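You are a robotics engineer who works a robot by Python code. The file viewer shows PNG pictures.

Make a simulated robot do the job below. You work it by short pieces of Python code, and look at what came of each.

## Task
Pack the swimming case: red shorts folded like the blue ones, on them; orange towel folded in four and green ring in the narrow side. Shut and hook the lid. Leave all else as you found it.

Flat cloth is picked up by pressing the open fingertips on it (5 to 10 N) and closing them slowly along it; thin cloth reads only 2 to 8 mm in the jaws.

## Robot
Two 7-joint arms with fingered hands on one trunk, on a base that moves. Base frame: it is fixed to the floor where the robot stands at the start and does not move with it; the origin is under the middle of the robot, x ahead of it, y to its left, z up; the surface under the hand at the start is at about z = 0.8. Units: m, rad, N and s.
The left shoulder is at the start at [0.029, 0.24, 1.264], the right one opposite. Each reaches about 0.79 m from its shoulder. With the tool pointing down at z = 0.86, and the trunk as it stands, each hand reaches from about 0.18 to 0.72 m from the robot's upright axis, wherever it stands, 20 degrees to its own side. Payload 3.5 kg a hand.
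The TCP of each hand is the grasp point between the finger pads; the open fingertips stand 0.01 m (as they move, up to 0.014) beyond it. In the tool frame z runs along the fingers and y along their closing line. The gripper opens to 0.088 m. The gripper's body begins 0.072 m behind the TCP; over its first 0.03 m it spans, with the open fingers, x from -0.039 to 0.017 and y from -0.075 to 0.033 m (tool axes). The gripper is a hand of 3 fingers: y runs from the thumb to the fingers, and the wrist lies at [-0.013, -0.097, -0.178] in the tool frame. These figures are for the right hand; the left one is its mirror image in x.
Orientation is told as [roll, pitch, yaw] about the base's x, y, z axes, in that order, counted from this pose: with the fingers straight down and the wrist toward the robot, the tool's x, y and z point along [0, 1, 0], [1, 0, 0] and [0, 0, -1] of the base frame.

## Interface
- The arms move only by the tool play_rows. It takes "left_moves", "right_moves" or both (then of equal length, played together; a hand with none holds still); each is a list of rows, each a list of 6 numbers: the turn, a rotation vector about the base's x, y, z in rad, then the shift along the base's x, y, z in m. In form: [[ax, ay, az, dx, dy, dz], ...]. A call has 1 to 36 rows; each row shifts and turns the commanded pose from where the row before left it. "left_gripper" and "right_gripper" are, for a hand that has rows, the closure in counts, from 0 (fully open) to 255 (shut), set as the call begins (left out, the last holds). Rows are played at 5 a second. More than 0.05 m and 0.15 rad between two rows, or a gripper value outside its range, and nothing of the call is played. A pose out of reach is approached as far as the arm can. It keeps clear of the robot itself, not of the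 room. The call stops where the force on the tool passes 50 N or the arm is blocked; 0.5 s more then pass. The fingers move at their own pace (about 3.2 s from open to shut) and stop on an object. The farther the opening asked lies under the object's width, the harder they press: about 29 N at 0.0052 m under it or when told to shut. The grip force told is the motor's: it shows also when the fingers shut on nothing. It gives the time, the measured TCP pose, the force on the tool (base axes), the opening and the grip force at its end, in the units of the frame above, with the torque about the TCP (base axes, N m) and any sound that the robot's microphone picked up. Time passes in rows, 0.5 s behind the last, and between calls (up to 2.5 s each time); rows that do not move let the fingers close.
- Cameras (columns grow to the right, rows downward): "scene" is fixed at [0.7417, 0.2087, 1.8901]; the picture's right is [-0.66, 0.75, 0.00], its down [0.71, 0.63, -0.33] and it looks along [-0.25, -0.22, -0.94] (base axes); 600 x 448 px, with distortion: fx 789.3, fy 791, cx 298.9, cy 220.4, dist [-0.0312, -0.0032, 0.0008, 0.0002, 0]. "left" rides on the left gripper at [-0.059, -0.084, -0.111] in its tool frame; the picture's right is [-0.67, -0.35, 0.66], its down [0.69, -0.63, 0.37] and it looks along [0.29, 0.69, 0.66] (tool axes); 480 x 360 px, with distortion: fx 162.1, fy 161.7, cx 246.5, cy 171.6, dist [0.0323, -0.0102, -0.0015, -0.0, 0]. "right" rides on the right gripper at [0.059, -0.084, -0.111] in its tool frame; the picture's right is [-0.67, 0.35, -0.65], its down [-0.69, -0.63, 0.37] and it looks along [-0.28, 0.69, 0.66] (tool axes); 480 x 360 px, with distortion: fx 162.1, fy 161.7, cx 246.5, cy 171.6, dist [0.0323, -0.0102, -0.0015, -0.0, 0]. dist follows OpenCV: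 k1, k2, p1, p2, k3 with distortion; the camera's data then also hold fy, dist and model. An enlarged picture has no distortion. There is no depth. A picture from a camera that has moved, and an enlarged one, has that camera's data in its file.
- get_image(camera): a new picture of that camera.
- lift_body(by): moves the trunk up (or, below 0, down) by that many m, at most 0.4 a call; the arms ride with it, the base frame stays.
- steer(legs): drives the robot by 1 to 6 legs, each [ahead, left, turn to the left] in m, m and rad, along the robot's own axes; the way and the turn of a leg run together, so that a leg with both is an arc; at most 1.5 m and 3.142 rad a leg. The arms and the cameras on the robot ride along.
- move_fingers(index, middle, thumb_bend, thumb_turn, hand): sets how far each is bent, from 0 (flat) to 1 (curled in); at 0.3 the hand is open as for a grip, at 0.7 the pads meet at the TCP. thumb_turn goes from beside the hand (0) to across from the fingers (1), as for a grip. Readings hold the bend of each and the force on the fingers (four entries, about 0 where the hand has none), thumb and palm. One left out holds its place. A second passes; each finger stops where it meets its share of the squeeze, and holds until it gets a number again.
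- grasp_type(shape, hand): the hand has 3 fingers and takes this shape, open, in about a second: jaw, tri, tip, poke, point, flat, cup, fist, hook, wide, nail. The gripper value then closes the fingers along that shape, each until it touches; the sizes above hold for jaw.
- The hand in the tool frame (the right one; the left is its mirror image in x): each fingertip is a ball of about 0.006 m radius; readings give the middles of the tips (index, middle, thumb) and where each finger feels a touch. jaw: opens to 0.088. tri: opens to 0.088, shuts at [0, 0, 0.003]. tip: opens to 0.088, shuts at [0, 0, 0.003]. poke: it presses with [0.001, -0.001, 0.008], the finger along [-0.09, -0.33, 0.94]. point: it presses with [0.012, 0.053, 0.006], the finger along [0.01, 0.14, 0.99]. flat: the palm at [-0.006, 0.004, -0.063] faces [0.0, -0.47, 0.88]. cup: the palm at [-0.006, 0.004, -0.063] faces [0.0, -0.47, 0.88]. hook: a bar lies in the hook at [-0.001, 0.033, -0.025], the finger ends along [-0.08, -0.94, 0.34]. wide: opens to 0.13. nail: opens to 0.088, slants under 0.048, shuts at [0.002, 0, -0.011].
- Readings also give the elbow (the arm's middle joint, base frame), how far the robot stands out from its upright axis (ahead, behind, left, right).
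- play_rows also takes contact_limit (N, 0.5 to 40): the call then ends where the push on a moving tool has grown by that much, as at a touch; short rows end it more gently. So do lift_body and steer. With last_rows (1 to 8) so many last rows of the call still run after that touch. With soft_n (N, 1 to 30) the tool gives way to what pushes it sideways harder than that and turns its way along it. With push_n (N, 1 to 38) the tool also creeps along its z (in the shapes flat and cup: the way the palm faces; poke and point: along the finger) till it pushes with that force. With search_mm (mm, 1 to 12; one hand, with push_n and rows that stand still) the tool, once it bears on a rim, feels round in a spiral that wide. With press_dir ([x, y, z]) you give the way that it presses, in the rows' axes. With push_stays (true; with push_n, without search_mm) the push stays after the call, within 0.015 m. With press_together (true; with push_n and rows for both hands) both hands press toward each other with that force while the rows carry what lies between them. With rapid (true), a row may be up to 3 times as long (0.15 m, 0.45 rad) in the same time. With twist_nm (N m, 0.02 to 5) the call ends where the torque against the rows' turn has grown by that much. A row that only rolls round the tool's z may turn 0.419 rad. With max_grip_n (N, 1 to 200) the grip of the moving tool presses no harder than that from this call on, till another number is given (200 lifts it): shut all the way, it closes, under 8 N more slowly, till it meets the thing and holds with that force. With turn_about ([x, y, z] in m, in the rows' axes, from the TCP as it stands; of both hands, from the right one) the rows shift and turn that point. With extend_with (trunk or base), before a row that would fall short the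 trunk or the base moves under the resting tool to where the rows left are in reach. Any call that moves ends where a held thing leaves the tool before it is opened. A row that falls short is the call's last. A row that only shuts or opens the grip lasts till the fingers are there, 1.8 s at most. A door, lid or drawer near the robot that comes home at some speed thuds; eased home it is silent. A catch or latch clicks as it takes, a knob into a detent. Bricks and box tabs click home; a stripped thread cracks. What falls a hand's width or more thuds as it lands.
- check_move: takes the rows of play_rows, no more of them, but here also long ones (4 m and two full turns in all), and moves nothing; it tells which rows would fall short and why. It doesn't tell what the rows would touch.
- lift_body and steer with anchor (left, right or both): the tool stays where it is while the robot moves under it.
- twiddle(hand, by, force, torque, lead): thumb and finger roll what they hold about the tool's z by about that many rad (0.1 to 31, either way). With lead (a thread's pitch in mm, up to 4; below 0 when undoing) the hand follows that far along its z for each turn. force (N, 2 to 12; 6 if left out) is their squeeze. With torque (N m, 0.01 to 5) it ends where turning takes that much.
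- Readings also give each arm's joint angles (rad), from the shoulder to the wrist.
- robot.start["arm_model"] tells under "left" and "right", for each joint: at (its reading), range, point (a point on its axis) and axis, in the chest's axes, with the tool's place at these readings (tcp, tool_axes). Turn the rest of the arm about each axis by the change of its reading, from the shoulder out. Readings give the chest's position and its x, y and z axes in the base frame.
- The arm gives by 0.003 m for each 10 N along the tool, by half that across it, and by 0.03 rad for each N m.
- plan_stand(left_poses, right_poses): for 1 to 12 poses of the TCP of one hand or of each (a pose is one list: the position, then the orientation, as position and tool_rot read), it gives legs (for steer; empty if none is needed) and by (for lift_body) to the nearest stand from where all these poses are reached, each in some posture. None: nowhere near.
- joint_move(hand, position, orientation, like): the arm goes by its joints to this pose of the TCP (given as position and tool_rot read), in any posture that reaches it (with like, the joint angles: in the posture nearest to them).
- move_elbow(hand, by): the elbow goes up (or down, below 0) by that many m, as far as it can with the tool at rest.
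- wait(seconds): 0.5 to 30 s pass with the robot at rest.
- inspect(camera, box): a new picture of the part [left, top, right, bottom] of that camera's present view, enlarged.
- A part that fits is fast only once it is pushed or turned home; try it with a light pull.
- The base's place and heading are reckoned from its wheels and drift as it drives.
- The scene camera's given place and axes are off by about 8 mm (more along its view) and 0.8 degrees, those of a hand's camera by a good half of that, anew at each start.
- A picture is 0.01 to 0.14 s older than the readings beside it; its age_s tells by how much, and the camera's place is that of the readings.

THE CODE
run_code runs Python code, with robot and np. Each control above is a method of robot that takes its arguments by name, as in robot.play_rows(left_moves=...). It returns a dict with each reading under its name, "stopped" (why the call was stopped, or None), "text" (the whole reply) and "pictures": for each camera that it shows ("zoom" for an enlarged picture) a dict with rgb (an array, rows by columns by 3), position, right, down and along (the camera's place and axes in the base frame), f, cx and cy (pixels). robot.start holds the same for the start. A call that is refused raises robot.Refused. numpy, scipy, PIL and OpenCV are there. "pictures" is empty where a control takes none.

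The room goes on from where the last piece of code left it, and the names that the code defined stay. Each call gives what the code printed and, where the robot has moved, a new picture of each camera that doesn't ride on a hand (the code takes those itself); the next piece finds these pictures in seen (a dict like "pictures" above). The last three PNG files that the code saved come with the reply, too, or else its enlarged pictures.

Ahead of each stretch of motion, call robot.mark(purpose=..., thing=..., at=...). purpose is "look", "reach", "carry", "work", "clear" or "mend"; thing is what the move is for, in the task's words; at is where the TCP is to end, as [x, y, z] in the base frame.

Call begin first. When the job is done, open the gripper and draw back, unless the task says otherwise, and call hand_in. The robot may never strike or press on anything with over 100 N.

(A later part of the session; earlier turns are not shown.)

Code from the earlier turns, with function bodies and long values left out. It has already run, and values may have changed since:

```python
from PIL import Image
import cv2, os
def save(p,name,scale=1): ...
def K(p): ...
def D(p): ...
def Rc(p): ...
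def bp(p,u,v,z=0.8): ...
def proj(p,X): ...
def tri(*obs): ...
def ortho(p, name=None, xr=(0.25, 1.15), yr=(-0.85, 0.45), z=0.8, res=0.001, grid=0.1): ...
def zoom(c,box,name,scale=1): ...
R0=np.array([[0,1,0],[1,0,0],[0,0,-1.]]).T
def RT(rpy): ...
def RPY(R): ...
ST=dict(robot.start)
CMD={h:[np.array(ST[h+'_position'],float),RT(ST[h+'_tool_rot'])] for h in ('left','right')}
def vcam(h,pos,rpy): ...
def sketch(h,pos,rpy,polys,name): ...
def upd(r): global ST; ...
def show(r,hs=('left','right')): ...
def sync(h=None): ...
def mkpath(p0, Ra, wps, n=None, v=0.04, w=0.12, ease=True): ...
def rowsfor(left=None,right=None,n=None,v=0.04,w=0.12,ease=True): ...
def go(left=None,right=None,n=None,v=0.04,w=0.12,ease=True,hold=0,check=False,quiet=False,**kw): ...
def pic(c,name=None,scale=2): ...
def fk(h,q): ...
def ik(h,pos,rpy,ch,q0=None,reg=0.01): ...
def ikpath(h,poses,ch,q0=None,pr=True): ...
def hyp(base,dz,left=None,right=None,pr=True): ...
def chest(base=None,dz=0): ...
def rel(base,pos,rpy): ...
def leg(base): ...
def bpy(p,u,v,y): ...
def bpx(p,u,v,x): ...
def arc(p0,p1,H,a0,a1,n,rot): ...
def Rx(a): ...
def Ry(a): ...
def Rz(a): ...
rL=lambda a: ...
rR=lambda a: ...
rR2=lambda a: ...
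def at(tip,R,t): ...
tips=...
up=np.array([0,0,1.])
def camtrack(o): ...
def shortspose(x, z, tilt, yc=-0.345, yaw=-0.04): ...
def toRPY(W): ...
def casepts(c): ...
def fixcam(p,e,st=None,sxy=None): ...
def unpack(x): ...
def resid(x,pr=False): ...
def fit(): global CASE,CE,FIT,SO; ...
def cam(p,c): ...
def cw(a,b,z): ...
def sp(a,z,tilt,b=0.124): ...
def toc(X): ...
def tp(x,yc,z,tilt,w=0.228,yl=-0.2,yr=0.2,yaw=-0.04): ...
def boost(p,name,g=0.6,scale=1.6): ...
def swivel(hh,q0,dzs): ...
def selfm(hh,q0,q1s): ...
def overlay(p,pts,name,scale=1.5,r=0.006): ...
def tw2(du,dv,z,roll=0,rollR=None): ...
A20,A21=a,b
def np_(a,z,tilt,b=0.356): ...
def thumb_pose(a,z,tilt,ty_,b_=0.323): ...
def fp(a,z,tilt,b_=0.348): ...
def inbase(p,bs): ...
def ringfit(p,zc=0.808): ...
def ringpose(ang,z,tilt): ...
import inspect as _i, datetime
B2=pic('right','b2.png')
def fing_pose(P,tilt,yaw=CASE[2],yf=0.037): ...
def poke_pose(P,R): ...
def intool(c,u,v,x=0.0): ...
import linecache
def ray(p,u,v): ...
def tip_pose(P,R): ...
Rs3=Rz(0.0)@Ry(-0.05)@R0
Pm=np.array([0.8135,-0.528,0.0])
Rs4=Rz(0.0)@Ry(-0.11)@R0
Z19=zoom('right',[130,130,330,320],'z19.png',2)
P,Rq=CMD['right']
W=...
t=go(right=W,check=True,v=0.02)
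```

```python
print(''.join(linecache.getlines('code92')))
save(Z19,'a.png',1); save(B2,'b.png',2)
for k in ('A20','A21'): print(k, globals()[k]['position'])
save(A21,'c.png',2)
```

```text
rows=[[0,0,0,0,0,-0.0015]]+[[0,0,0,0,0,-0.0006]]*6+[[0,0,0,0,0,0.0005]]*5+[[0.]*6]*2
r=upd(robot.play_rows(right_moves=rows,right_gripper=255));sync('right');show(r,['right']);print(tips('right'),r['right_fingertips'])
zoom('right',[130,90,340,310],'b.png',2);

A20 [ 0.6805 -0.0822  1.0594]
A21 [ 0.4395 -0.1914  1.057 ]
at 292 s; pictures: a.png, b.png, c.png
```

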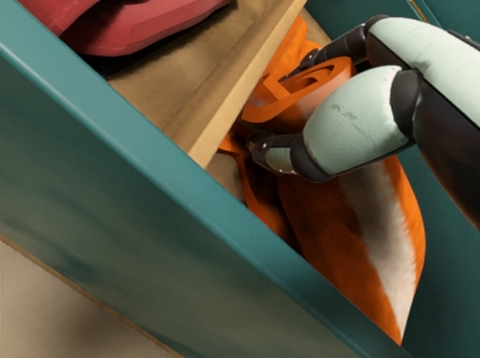

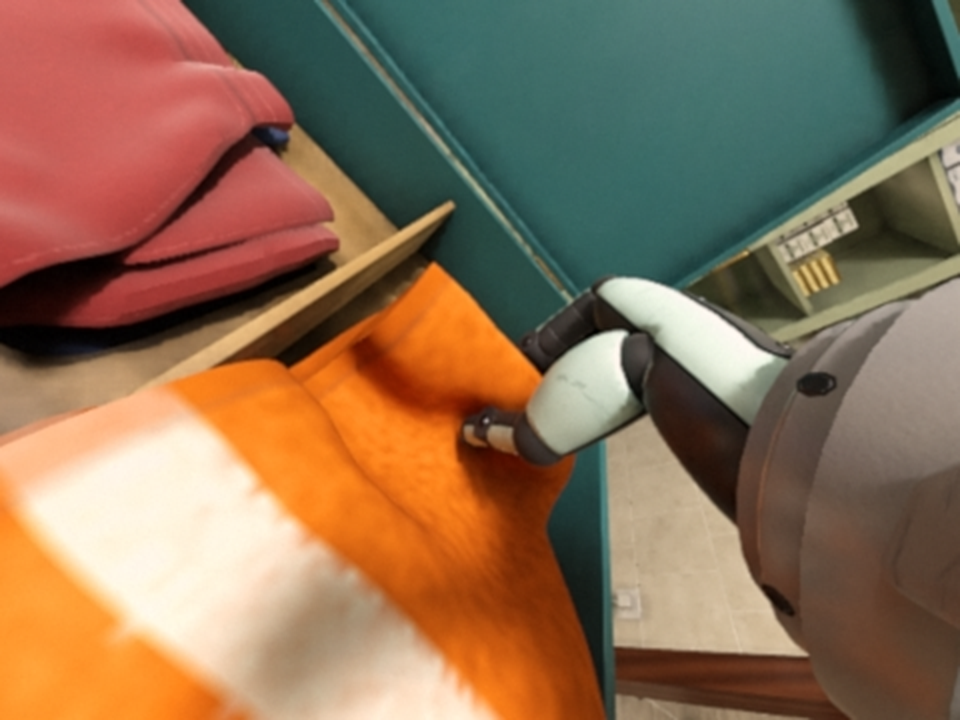

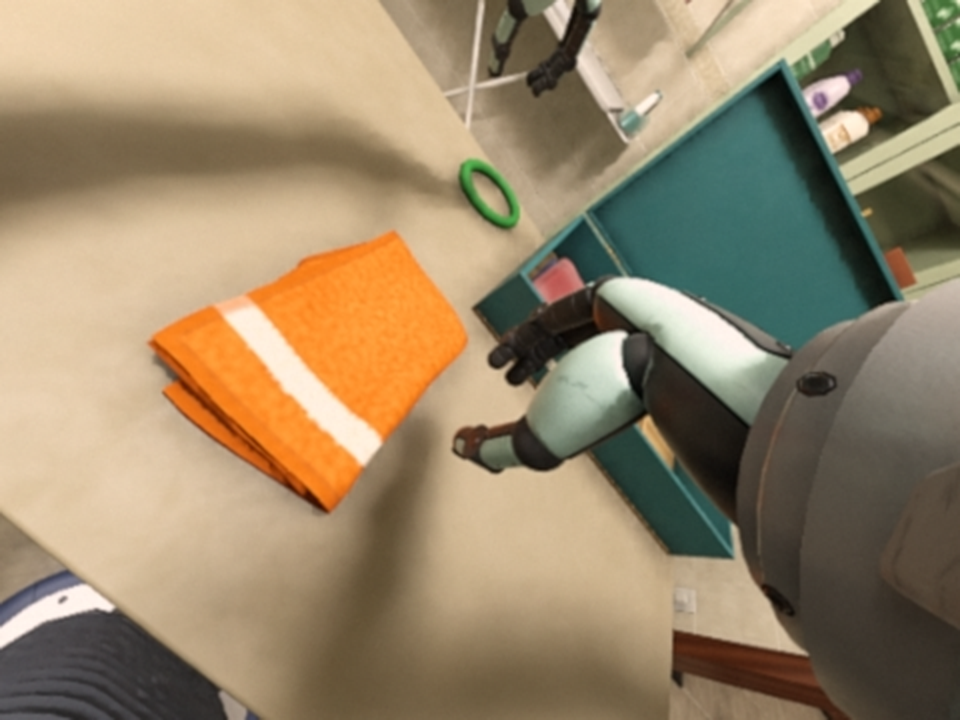

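```python
Rg=Rz(-0.03)@Ry(0.2)@R0
gp=np.array([0.897,-0.568,0.83])
robot.mark(purpose='mend',thing='orange towel',at=list(gp))
W=[(gp+np.array([0,0,0.045]),Rg),(gp+np.array([0,0,0.008]),Rg)]
t=go(right=W+[(gp-up*0.012,Rg)],v=0.02,check=True)
if 'every row' in t:
    r=go(right=W,v=0.02,right_gripper=70); print(tips('right'))
    B21=pic('right','b21.png'); Z21=zoom('right',[150,110,330,300],'z21.png',2)
```

```text
every row is in reach
right fingertips at the last pose, as now bent (base frame): [[0.938, -0.565, 0.803], [0.938, -0.579, 0.803], [0.853, -0.568, 0.821]]
t 294.2 stopped None
right pos [0.897, -0.5683, 0.8338] rot [0.002, 0.202, -0.023] F [-1.1, -0.7, 1.3] w 0.0624 g 0.1 ff [0.1, 0.1, 0.0, 0.0, 0.1, 0.0]
right joints allow a turn about the tool's z of [1.222, -0.873]
[[ 0.9334 -0.5641  0.8231]
 [ 0.9323 -0.5781  0.8234]
 [ 0.8572 -0.5668  0.8385]]
at 294 s; pictures: scene, b21.png, z21.png
```

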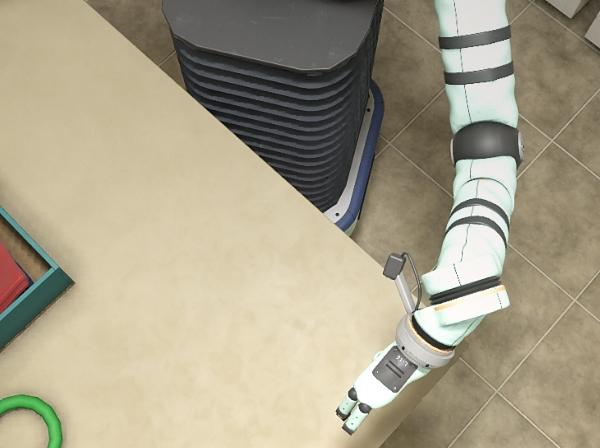

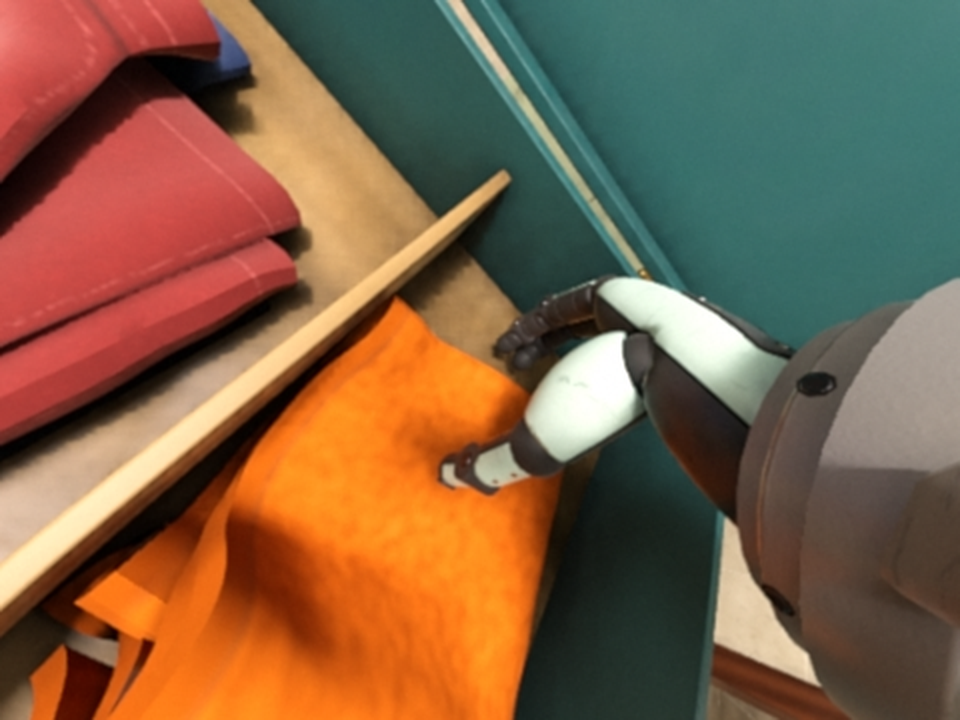

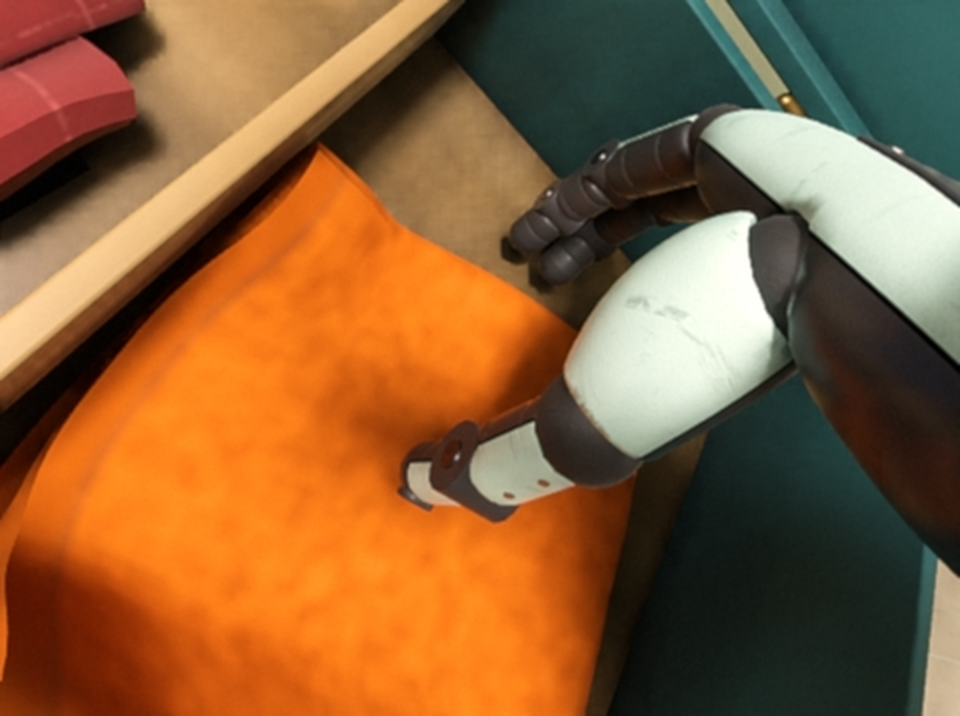

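```python
r=go(right=[(gp-up*0.005,None)],n=2,hold=3,push_n=7,press_dir=[0,0,-1],right_gripper=70);print(tips('right'))
zoom('right',[150,110,330,300],'a.png',2)
rows=[[0,0,0,0,0,-0.0015]]+[[0,0,0,0,0,-0.0006]]*6+[[0,0,0,0,0,0.0005]]*5+[[0.]*6]*2
r=upd(robot.play_rows(right_moves=rows,right_gripper=255));sync('right');show(r,['right']);print(tips('right'),r['right_fingertips'])
Z22=zoom('right',[130,90,340,310],'b.png',2);
```

```text
t 295.6 stopped None
right pos [0.8973, -0.5688, 0.8236] rot [0.002, 0.199, -0.024] F [-0.8, -0.8, 5.0] w 0.0626 g 0.1 ff [0.2, 2.2, 0.1, 0.0, 0.0, 0.1]
left_mean force [0.19, 1.98, 1.88]
right_mean force [-0.55, -0.92, 3.55]
right_touch [None, [-0.0085, 0.0367, 0.0097], None]
right joints allow a turn about the tool's z of [1.222, -0.698]
[[ 0.9337 -0.5647  0.813 ]
 [ 0.9326 -0.5786  0.8133]
 [ 0.8574 -0.5672  0.8282]]
t 298.9 stopped None
right pos [0.8957, -0.5688, 0.8219] rot [0.003, 0.206, -0.024] F [-2.5, -0.3, 7.6] w 0.005 g 29.0 ff [0.0, 0.1, 0.0, 0.1, 0.0, 0.0]
left_mean force [0.12, 1.92, 1.93]
right_mean force [-0.84, -0.31, 5.03]
right joints allow a turn about the tool's z of [1.222, -0.698]
[[ 0.8927 -0.5635  0.8221]
 [ 0.8929 -0.5792  0.8214]
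 [ 0.8711 -0.5684  0.8251]] [[0.0052, -0.0031, 0.0005], [-0.0105, -0.0024, 0.001], [-0.0002, -0.0247, 0.0019]]
at 299 s; pictures: scene, a.png, b.png
```

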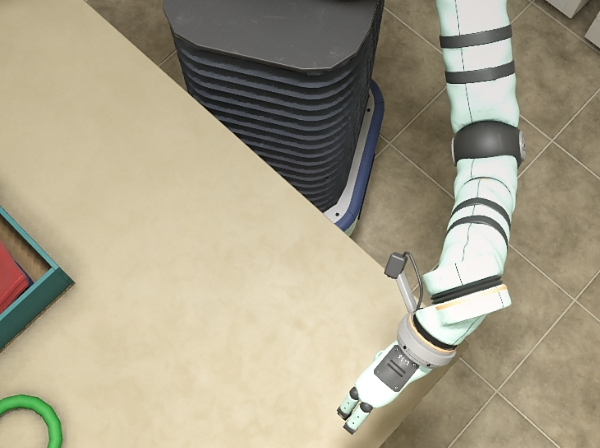

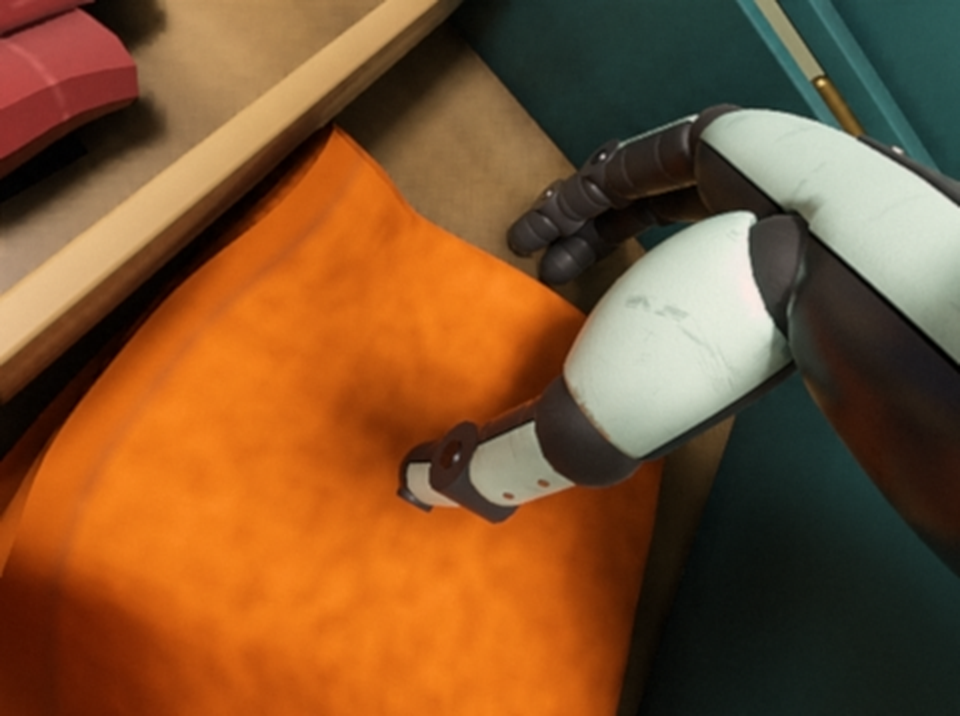

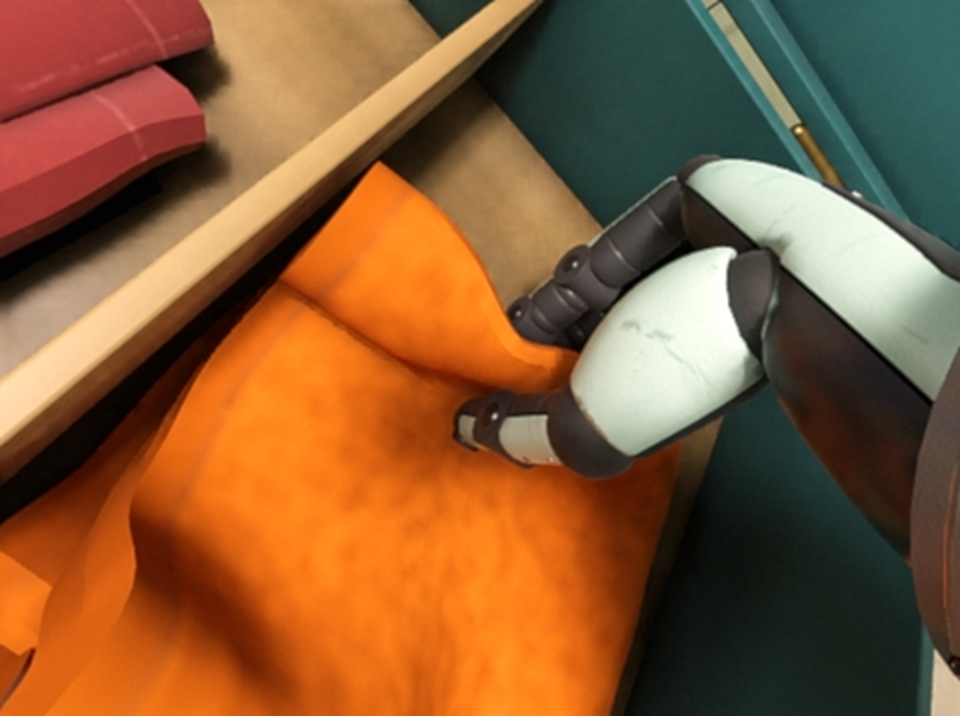

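```python
pr=CMD['right'][0].copy()
r=go(right=[(pr+np.array([-0.003,-0.002,0.02]),None),(pr+np.array([-0.02,-0.008,0.08]),Rz(-0.04)@Ry(0.15)@R0)],v=0.012);print(r['right_fingertips'])
B23=pic('right','b23.png'); Z23=zoom('right',[90,90,340,330],'z23.png',2);
```

```text
t 301.2 stopped None
right pos [0.8766, -0.5775, 0.899] rot [0.0, 0.15, -0.038] F [-1.0, 0.6, -0.1] w 0.0 g 29.2 ff [0.0, 0.0, 0.0, 0.1, 0.1, 0.0]
right joints allow a turn about the tool's z of [1.571, -1.222]
[[0.0053, -0.0024, 0.0019], [-0.0102, -0.0033, 0.0029], [0.0002, -0.0208, 0.0026]]
at 301 s; pictures: scene, b23.png, z23.png
```

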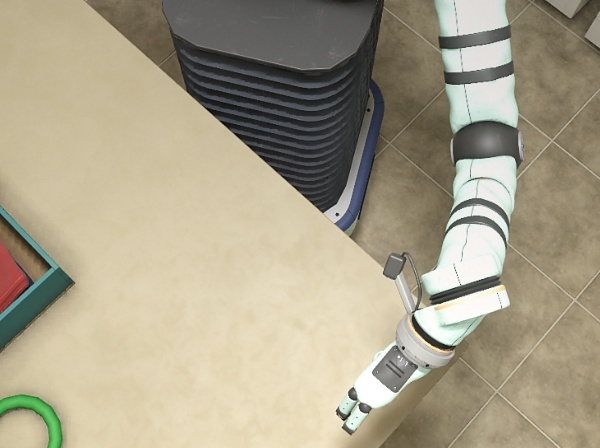

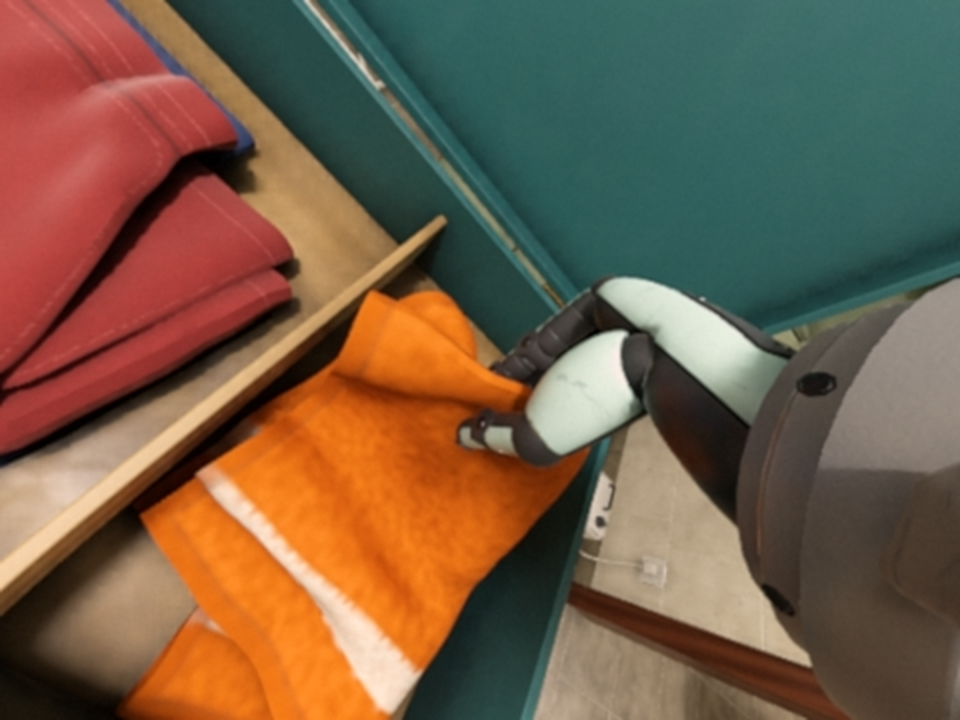

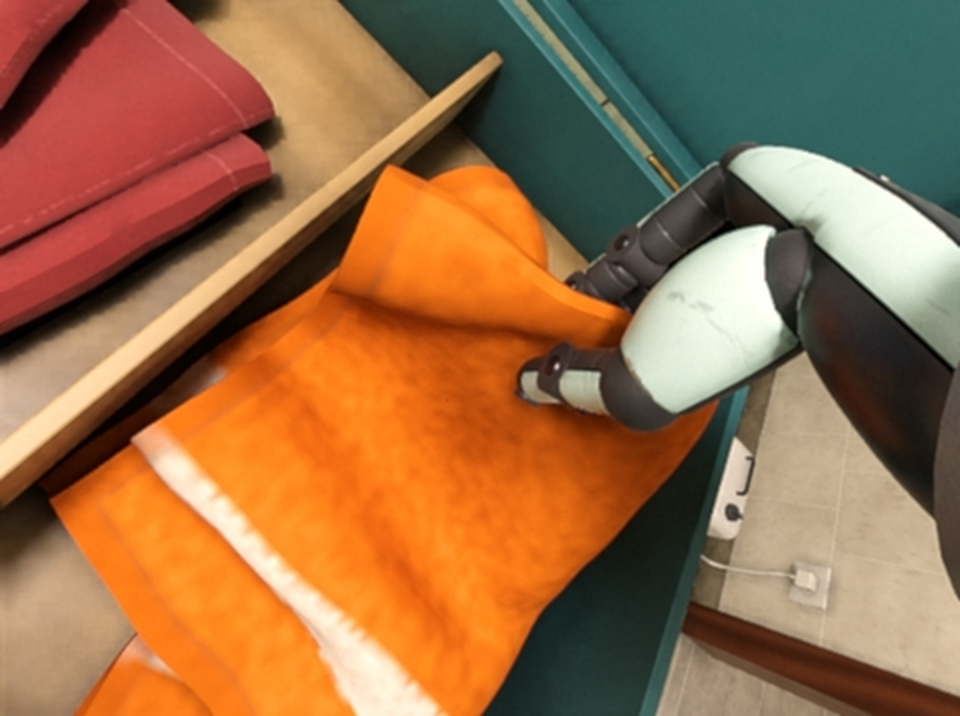

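```python
c=cam(B23,'right'); print(np.round(c['position'],3))
for nm,(u,v) in dict(bulgeTop=(440,292),bulgeL=(400,299),bulgeR=(476,350),topFarCorner=(372,291),l1corner=(141,515),stripeL=(200,472),l4edge=(200,610),l4corner=(117,712),l3stripe=(260,430),rightmost=(588,450),rightStripe=(420,672)).items():
    print(nm,[np.round(bp(c,u/2,v/2,z),3).tolist() for z in (0.815,0.84,0.865,0.89,0.915)])
boost(Z23,'a.png',0.6,2)
```

```text
[ 0.805 -0.513  1.026]
bulgeTop [[0.966, -0.537, 0.815], [0.947, -0.534, 0.84], [0.928, -0.531, 0.865], [0.909, -0.529, 0.89], [0.89, -0.526, 0.915]]
bulgeL [[0.936, -0.518, 0.815], [0.921, -0.518, 0.84], [0.905, -0.517, 0.865], [0.889, -0.517, 0.89], [0.874, -0.516, 0.915]]
bulgeR [[0.949, -0.589, 0.815], [0.932, -0.58, 0.84], [0.915, -0.571, 0.865], [0.898, -0.562, 0.89], [0.881, -0.553, 0.915]]
topFarCorner [[0.926, -0.501, 0.815], [0.911, -0.503, 0.84], [0.897, -0.504, 0.865], [0.883, -0.506, 0.89], [0.868, -0.507, 0.915]]
l1corner [[0.773, -0.503, 0.815], [0.777, -0.504, 0.84], [0.781, -0.506, 0.865], [0.785, -0.507, 0.89], [0.788, -0.508, 0.915]]
stripeL [[0.795, -0.507, 0.815], [0.796, -0.508, 0.84], [0.797, -0.509, 0.865], [0.799, -0.509, 0.89], [0.8, -0.51, 0.915]]
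l4edge [[0.755, -0.547, 0.815], [0.761, -0.543, 0.84], [0.767, -0.539, 0.865], [0.773, -0.535, 0.89], [0.779, -0.531, 0.915]]
l4corner [[0.721, -0.546, 0.815], [0.731, -0.542, 0.84], [0.741, -0.538, 0.865], [0.751, -0.534, 0.89], [0.761, -0.531, 0.915]]
l3stripe [[0.821, -0.513, 0.815], [0.819, -0.513, 0.84], [0.817, -0.513, 0.865], [0.815, -0.513, 0.89], [0.813, -0.513, 0.915]]
rightmost [[0.953, -0.741, 0.815], [0.935, -0.714, 0.84], [0.918, -0.687, 0.865], [0.9, -0.66, 0.89], [0.883, -0.633, 0.915]]
rightStripe [[0.766, -0.662, 0.815], [0.771, -0.644, 0.84], [0.775, -0.627, 0.865], [0.78, -0.609, 0.89], [0.785, -0.592, 0.915]]
at 301 s; pictures: a.png
```

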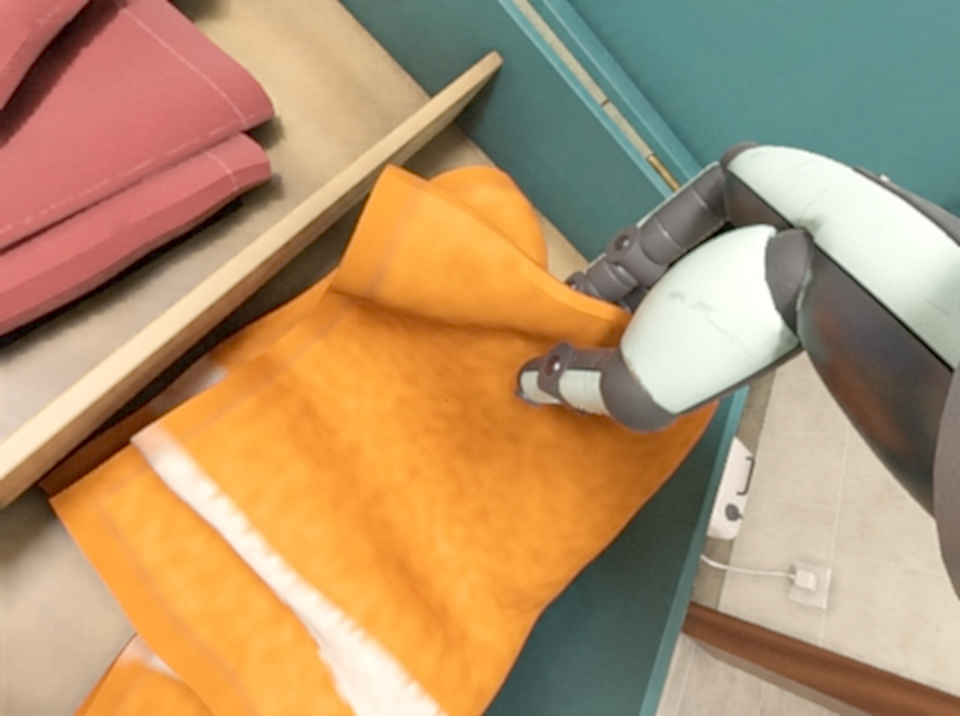

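```python
W=[(np.array([0.905,-0.583,0.905]),Rz(-0.046)@Ry(0.05)@R0),(np.array([0.924,-0.586,0.875]),Rz(-0.046)@Ry(-0.1)@R0)]
t=go(right=W,v=0.012,check=True)
if 'every row' in t:
    r=go(right=W,v=0.012)
    B24=pic('right','b24.png'); c=cam(B24,'right')
    o=ortho(c,'o24.png',xr=(0.68,1.0),yr=(-0.70,-0.46),z=0.825,res=0.0004,grid=0.02)
```

```text
every row is in reach
right fingertips at the last pose, as now bent (base frame): [[0.923, -0.581, 0.87], [0.922, -0.595, 0.869], [0.904, -0.585, 0.868]]
t 303.1 stopped None
right pos [0.9255, -0.5859, 0.8726] rot [0.0, -0.098, -0.049] F [-0.4, 0.3, 1.7] w 0.0 g 29.1 ff [0.1, 0.1, 0.0, 0.0, 0.0, 0.0]
right joints allow a turn about the tool's z of [1.571, 0.0]
at 303 s; pictures: scene, b24.png, o24.png
```

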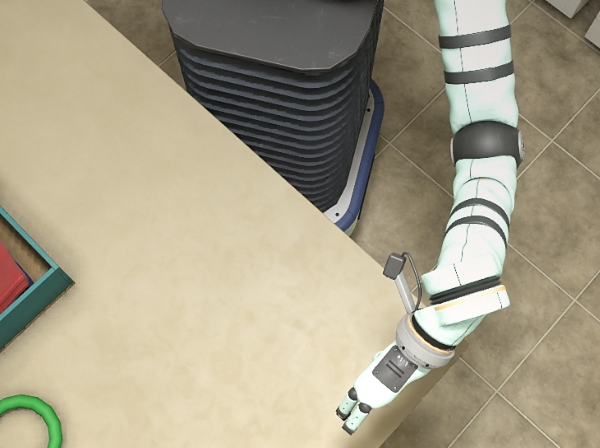

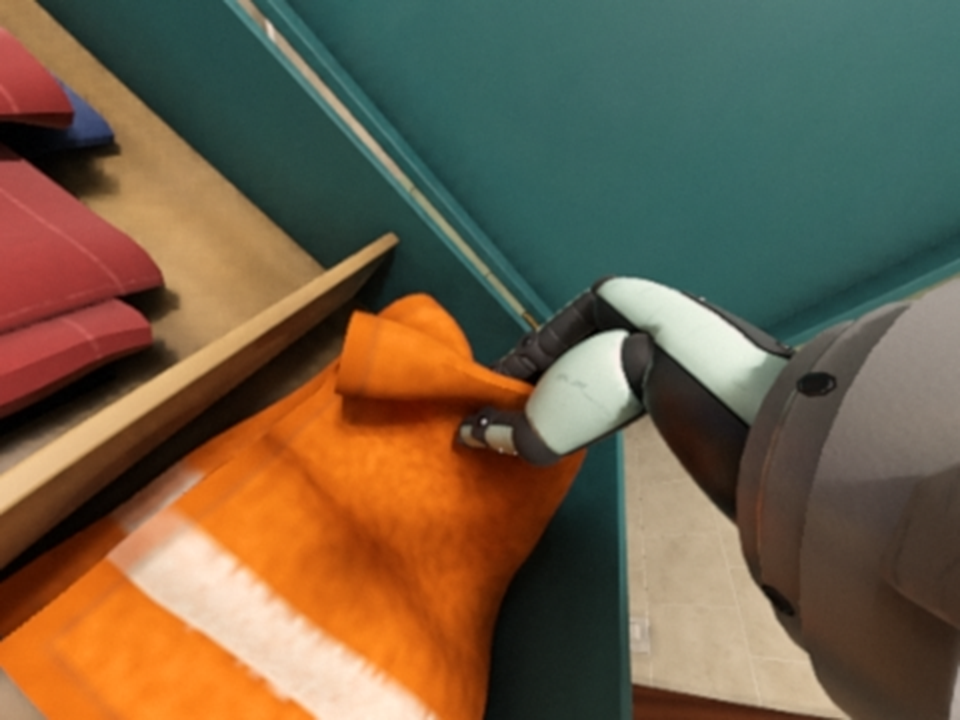

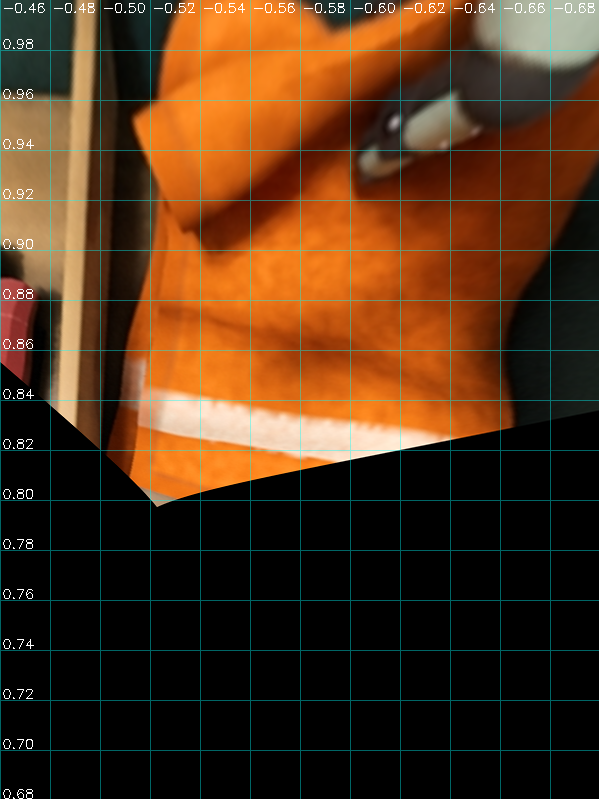

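```python
Wr=[(np.array([0.88,-0.583,0.93]),Rz(-0.046)@Ry(0.05)@R0),fp(0.10,1.0,-0.1,0.356),fp(0.05,1.06,-0.1,0.356)]
for pos,yaw,tl in (([0.60,0.12,0.99],-0.7,0.2),([0.62,0.05,1.0],-0.7,0.3),([0.60,0.0,1.0],-0.6,0.3)):
    Rl=Rz(yaw)@Ry(-tl)@R0
    print(pos,yaw,tl)
    t=go(left=[(np.array(pos),Rl)],right=Wr,v=0.02,check=True)
    cp=np.array(pos)+Rl@np.array([-0.059,-0.084,-0.111])
    cc=dict(position=cp,right=Rl@np.array([-0.67,-0.35,0.66]),down=Rl@np.array([0.69,-0.63,0.37]),along=Rl@np.array([0.29,0.69,0.66]),f=162.1,fy=161.7,cx=246.5,cy=171.6,dist=[0.0323,-0.0102,-0.0015,0,0])
    print(np.round(cp,3),np.round(proj(cc,[[0.76,-0.55,1.06],[0.76,-0.55,0.88],[0.62,-0.55,0.9],[0.95,-0.55,0.88],[0.71,-0.43,0.86]])))
```

```text
[0.6, 0.12, 0.99] -0.7 0.2
every row is in reach
left fingertips at the last pose, as now bent (base frame): [[0.615, 0.103, 0.991], [0.624, 0.113, 0.99], [0.581, 0.138, 0.982]]
right fingertips at the last pose, as now bent (base frame): [[0.762, -0.574, 1.056], [0.76, -0.588, 1.055], [0.743, -0.578, 1.058]]
[0.482 0.142 1.082] [[288. -49.]
 [321.  16.]
 [371. -36.]
 [277.  53.]
 [331.  35.]]
[0.62, 0.05, 1.0] -0.7 0.3
every row is in reach
left fingertips at the last pose, as now bent (base frame): [[0.634, 0.033, 1.004], [0.643, 0.044, 1.003], [0.601, 0.067, 0.99]]
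right fingertips at the last pose, as now bent (base frame): [[0.762, -0.574, 1.056], [0.76, -0.588, 1.055], [0.743, -0.578, 1.058]]
[0.496 0.078 1.081] [[299. -18.]
 [333.  42.]
 [387.  -9.]
 [287.  77.]
 [344.  61.]]
[0.6, 0.0, 1.0] -0.6 0.3
every row is in reach
left fingertips at the last pose, as now bent (base frame): [[0.616, -0.016, 1.004], [0.624, -0.004, 1.003], [0.58, 0.015, 0.99]]
right fingertips at the last pose, as now bent (base frame): [[0.762, -0.574, 1.056], [0.76, -0.588, 1.055], [0.743, -0.578, 1.058]]
[0.473 0.015 1.081] [[306. -26.]
 [342.  40.]
 [405. -14.]
 [293.  74.]
 [350.  66.]]
at 303 s; pictures: scene
```

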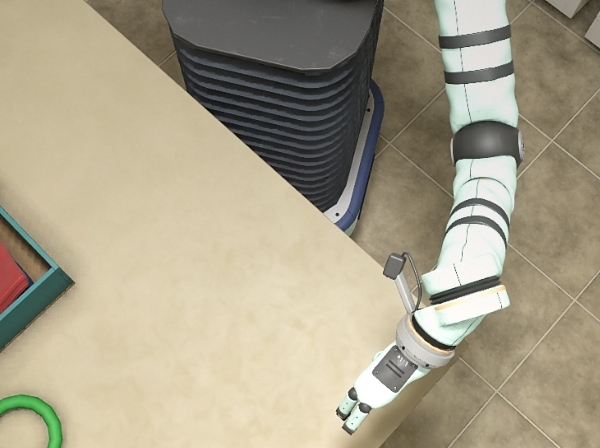

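```python
def viewtest(pos,Rl,pts):
    cp=np.array(pos)+Rl@np.array([-0.059,-0.084,-0.111])
    cc=dict(position=cp,right=Rl@np.array([-0.67,-0.35,0.66]),down=Rl@np.array([0.69,-0.63,0.37]),along=Rl@np.array([0.29,0.69,0.66]),f=162.1,fy=161.7,cx=246.5,cy=171.6,dist=[0.0323,-0.0102,-0.0015,0,0])
    print(np.round(cp,3),np.round(proj(cc,pts)).tolist())
PT=[[0.76,-0.55,1.06],[0.76,-0.55,0.88],[0.62,-0.55,0.9],[0.62,-0.55,1.02],[0.95,-0.55,0.88],[0.71,-0.43,0.86]]
for pos,yaw,tl in (([0.65,0.02,1.04],-0.75,0.7),([0.66,0.0,1.04],-0.85,0.7),([0.66,0.0,1.04],-0.7,0.85)):
    Rl=Rz(yaw)@Ry(-tl)@R0
    print(pos,yaw,tl)
    t=go(left=[(np.array(pos),Rl)],right=Wr,v=0.02,check=True)
    viewtest(pos,Rl,PT)
    q=ikpath('left',[(np.array(pos),RPY(Rl))],chest() if len(_i.signature(chest).parameters)==0 else None,np.array(ST['left_joint angles'])) if False else None
```

```text
[0.65, 0.02, 1.04] -0.75 0.7
every row is in reach
left fingertips at the last pose, as now bent (base frame): [[0.661, 0.005, 1.053], [0.671, 0.015, 1.052], [0.637, 0.035, 1.022]]
right fingertips at the last pose, as now bent (base frame): [[0.762, -0.574, 1.056], [0.76, -0.588, 1.055], [0.743, -0.578, 1.058]]
[0.51  0.069 1.071] [[344.0, 60.0], [384.0, 102.0], [446.0, 55.0], [411.0, 16.0], [333.0, 133.0], [401.0, 118.0]]
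[0.66, 0.0, 1.04] -0.85 0.7
every row is in reach
left fingertips at the last pose, as now bent (base frame): [[0.669, -0.017, 1.053], [0.679, -0.008, 1.052], [0.647, 0.015, 1.022]]
right fingertips at the last pose, as now bent (base frame): [[0.762, -0.574, 1.056], [0.76, -0.588, 1.055], [0.743, -0.578, 1.058]]
[0.526 0.063 1.071] [[328.0, 77.0], [367.0, 116.0], [420.0, 74.0], [387.0, 39.0], [320.0, 145.0], [384.0, 131.0]]
[0.66, 0.0, 1.04] -0.7 0.85
every row is in reach
left fingertips at the last pose, as now bent (base frame): [[0.67, -0.014, 1.055], [0.679, -0.003, 1.055], [0.647, 0.011, 1.019]]
right fingertips at the last pose, as now bent (base frame): [[0.762, -0.574, 1.056], [0.76, -0.588, 1.055], [0.743, -0.578, 1.058]]
[0.516 0.044 1.05 ] [[370.0, 66.0], [422.0, 110.0], [498.0, 55.0], [450.0, 15.0], [359.0, 145.0], [443.0, 128.0]]
at 303 s; pictures: scene
```

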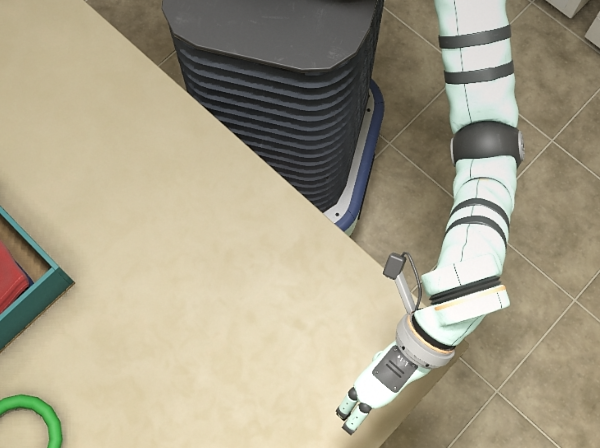

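```python
Rl=Rz(-0.85)@Ry(-0.7)@R0
Wl=[(np.array([0.70,0.0,1.04]),Rl)]
t=go(left=Wl,right=Wr,v=0.02,check=True)
if 'every row' in t:
    robot.mark(purpose='mend',thing='orange towel',at=list(Wr[-1][0]))
    r=go(left=Wl,right=Wr,v=0.02,hold=2); print(r['left_elbow'],r['right_elbow'])
    B25=pic('right','b25.png'); L25=pic('left','l25.png')
    uv=proj(cam(L25,'left'),[[0.75,-0.57,0.98]])[0]; print(uv)
    ZL25=zoom('left',[int(uv[0]-56),int(uv[1]-42),int(uv[0]+56),int(uv[1]+42)],'zl25.png',2)
```

```text
every row is in reach
left fingertips at the last pose, as now bent (base frame): [[0.709, -0.017, 1.053], [0.72, -0.008, 1.052], [0.687, 0.015, 1.022]]
right fingertips at the last pose, as now bent (base frame): [[0.762, -0.574, 1.056], [0.76, -0.588, 1.055], [0.743, -0.578, 1.058]]
t 307.4 stopped None
left pos [0.6991, 0.0023, 1.0389] rot [-0.005, -0.702, -0.848] F [-0.2, -0.1, 2.3] w 0.037 g 0.1 ff [0.0, 0.1, 0.1, 0.0, 0.1, 0.0]
right pos [0.7638, -0.5789, 1.0571] rot [0.002, 0.098, -0.047] F [-0.4, 0.5, -0.8] w 0.0 g 28.5 ff [0.0, 0.1, 0.0, 0.0, 0.0, 0.0]
left_mean force [-0.75, 1.07, 2.64]
right_mean force [-0.48, 0.42, -0.71]
left joints allow a turn about the tool's z of [0.698, -2.618]
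right joints allow a turn about the tool's z of [1.222, -1.222]
[0.337, 0.054, 0.998] [0.451, -0.762, 1.251]
[361.5938  78.243 ]
at 308 s; pictures: scene, b25.png, l25.png, zl25.png
```

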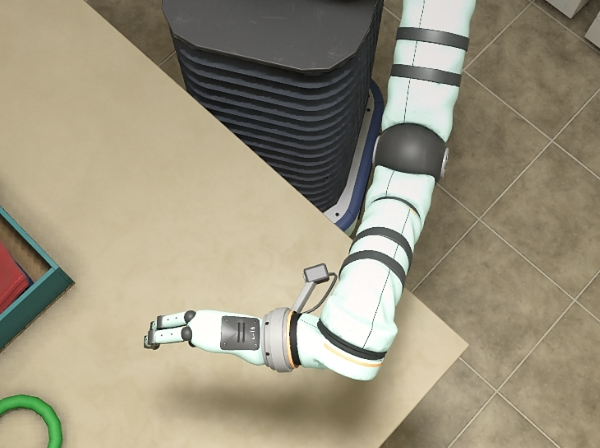

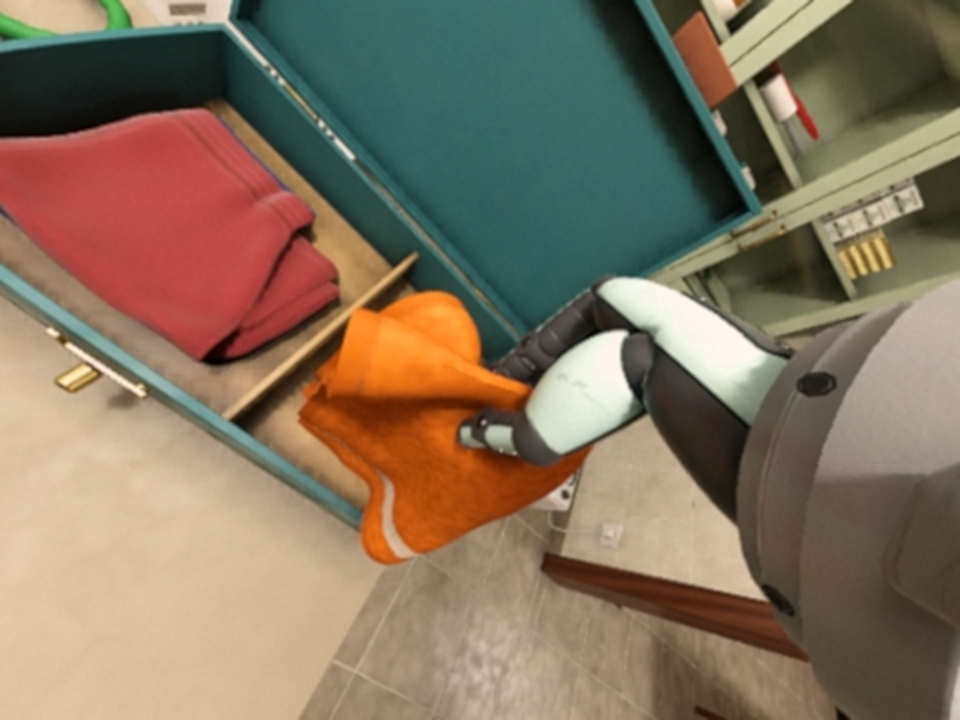

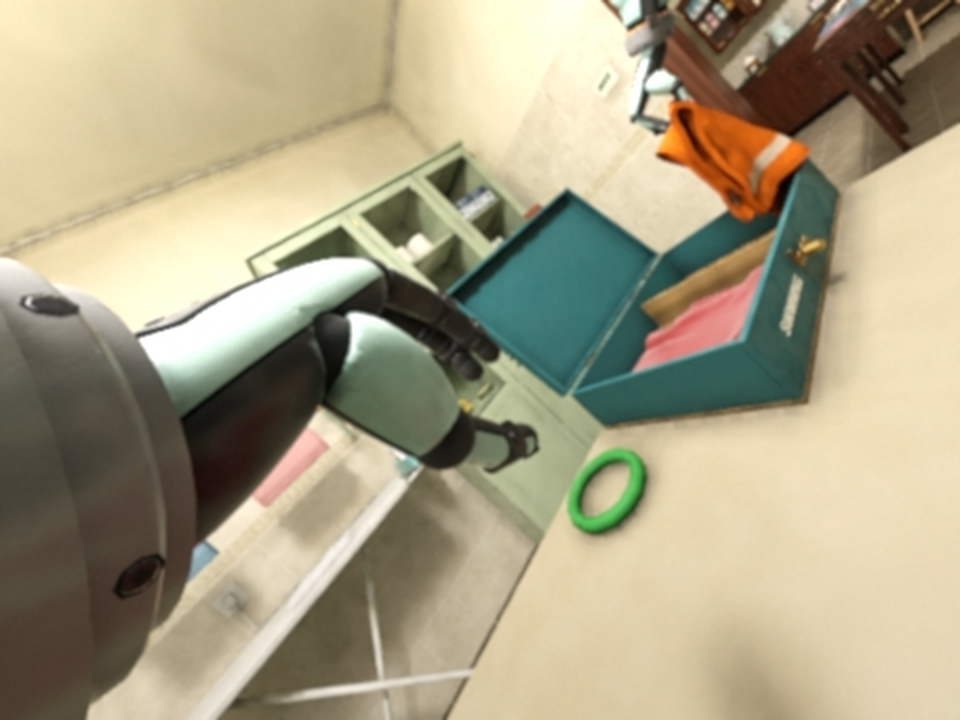

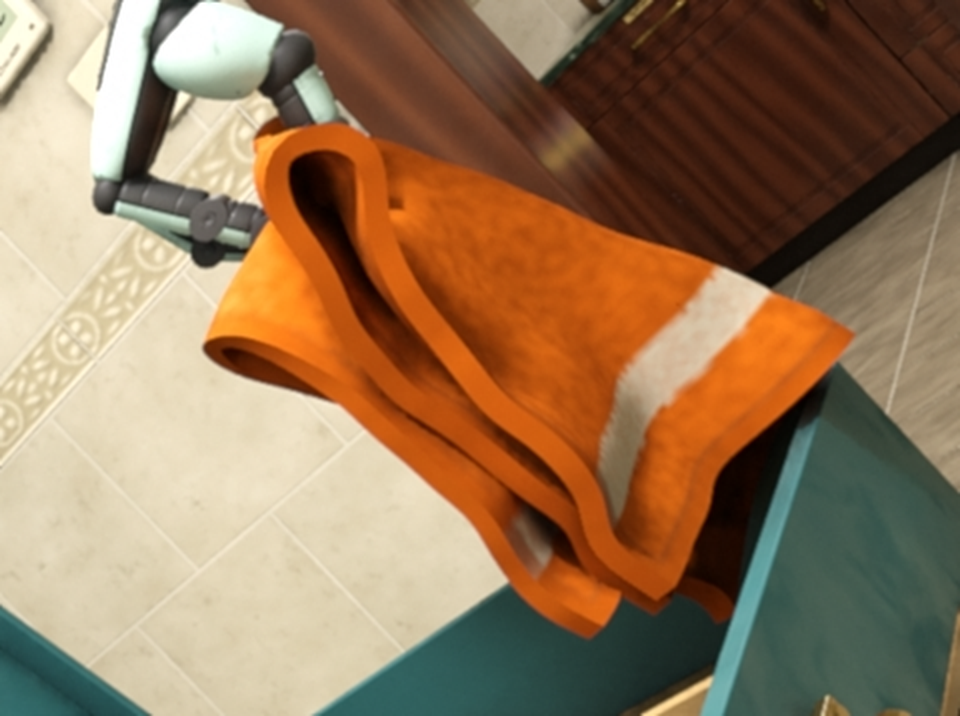

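```python
def side(p,name,y=-0.515,xr=(0.6,1.0),zr=(0.8,1.12),res=0.0004,grid=0.02):
    H=int((zr[1]-zr[0])/res);W=int((xr[1]-xr[0])/res)
    zs=zr[1]-np.arange(H)*res; xs=xr[1]-np.arange(W)*res
    Zz,X=np.meshgrid(zs,xs,indexing='ij')
    uv=proj(p,np.stack([X.ravel(),np.full(X.size,y),Zz.ravel()],1)); uv=np.nan_to_num(uv,nan=-100).astype(np.float32)
    im=np.ascontiguousarray(cv2.remap(np.asarray(p['rgb']).astype(np.uint8),uv[:,0].reshape(H,W),uv[:,1].reshape(H,W),cv2.INTER_CUBIC))
    im=np.clip(255*(im/255.)**0.75,0,255).astype(np.uint8)
    ov=im.copy()
    for z in np.arange(np.ceil(zr[0]/grid)*grid,zr[1],grid):
        r_=int(round((zr[1]-z)/res)); cv2.line(ov,(0,r_),(W,r_),(0,255,255),1); cv2.putText(im,'%.2f'%z,(2,r_-2),0,0.45,(255,255,255),1)
    for x in np.arange(np.ceil(xr[0]/grid)*grid,xr[1],grid):
        c_=int(round((xr[1]-x)/res)); cv2.line(ov,(c_,0),(c_,H),(0,255,255),1); cv2.putText(im,'%.2f'%x,(c_+2,12),0,0.45,(255,255,255),1)
    im=cv2.addWeighted(ov,0.25,im,0.75,0); Image.fromarray(im).save(name); return im
side(cam(ZL25,'left'),'sd.png',y=-0.515,xr=(0.62,0.9),zr=(0.84,1.12),res=0.0003)
ZR25=zoom('right',[140,130,310,290],'zr25.png',2); boost(ZR25,'zr25.png',0.7,2)
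```

```text
at 308 s; pictures: sd.png, zr25.png
```

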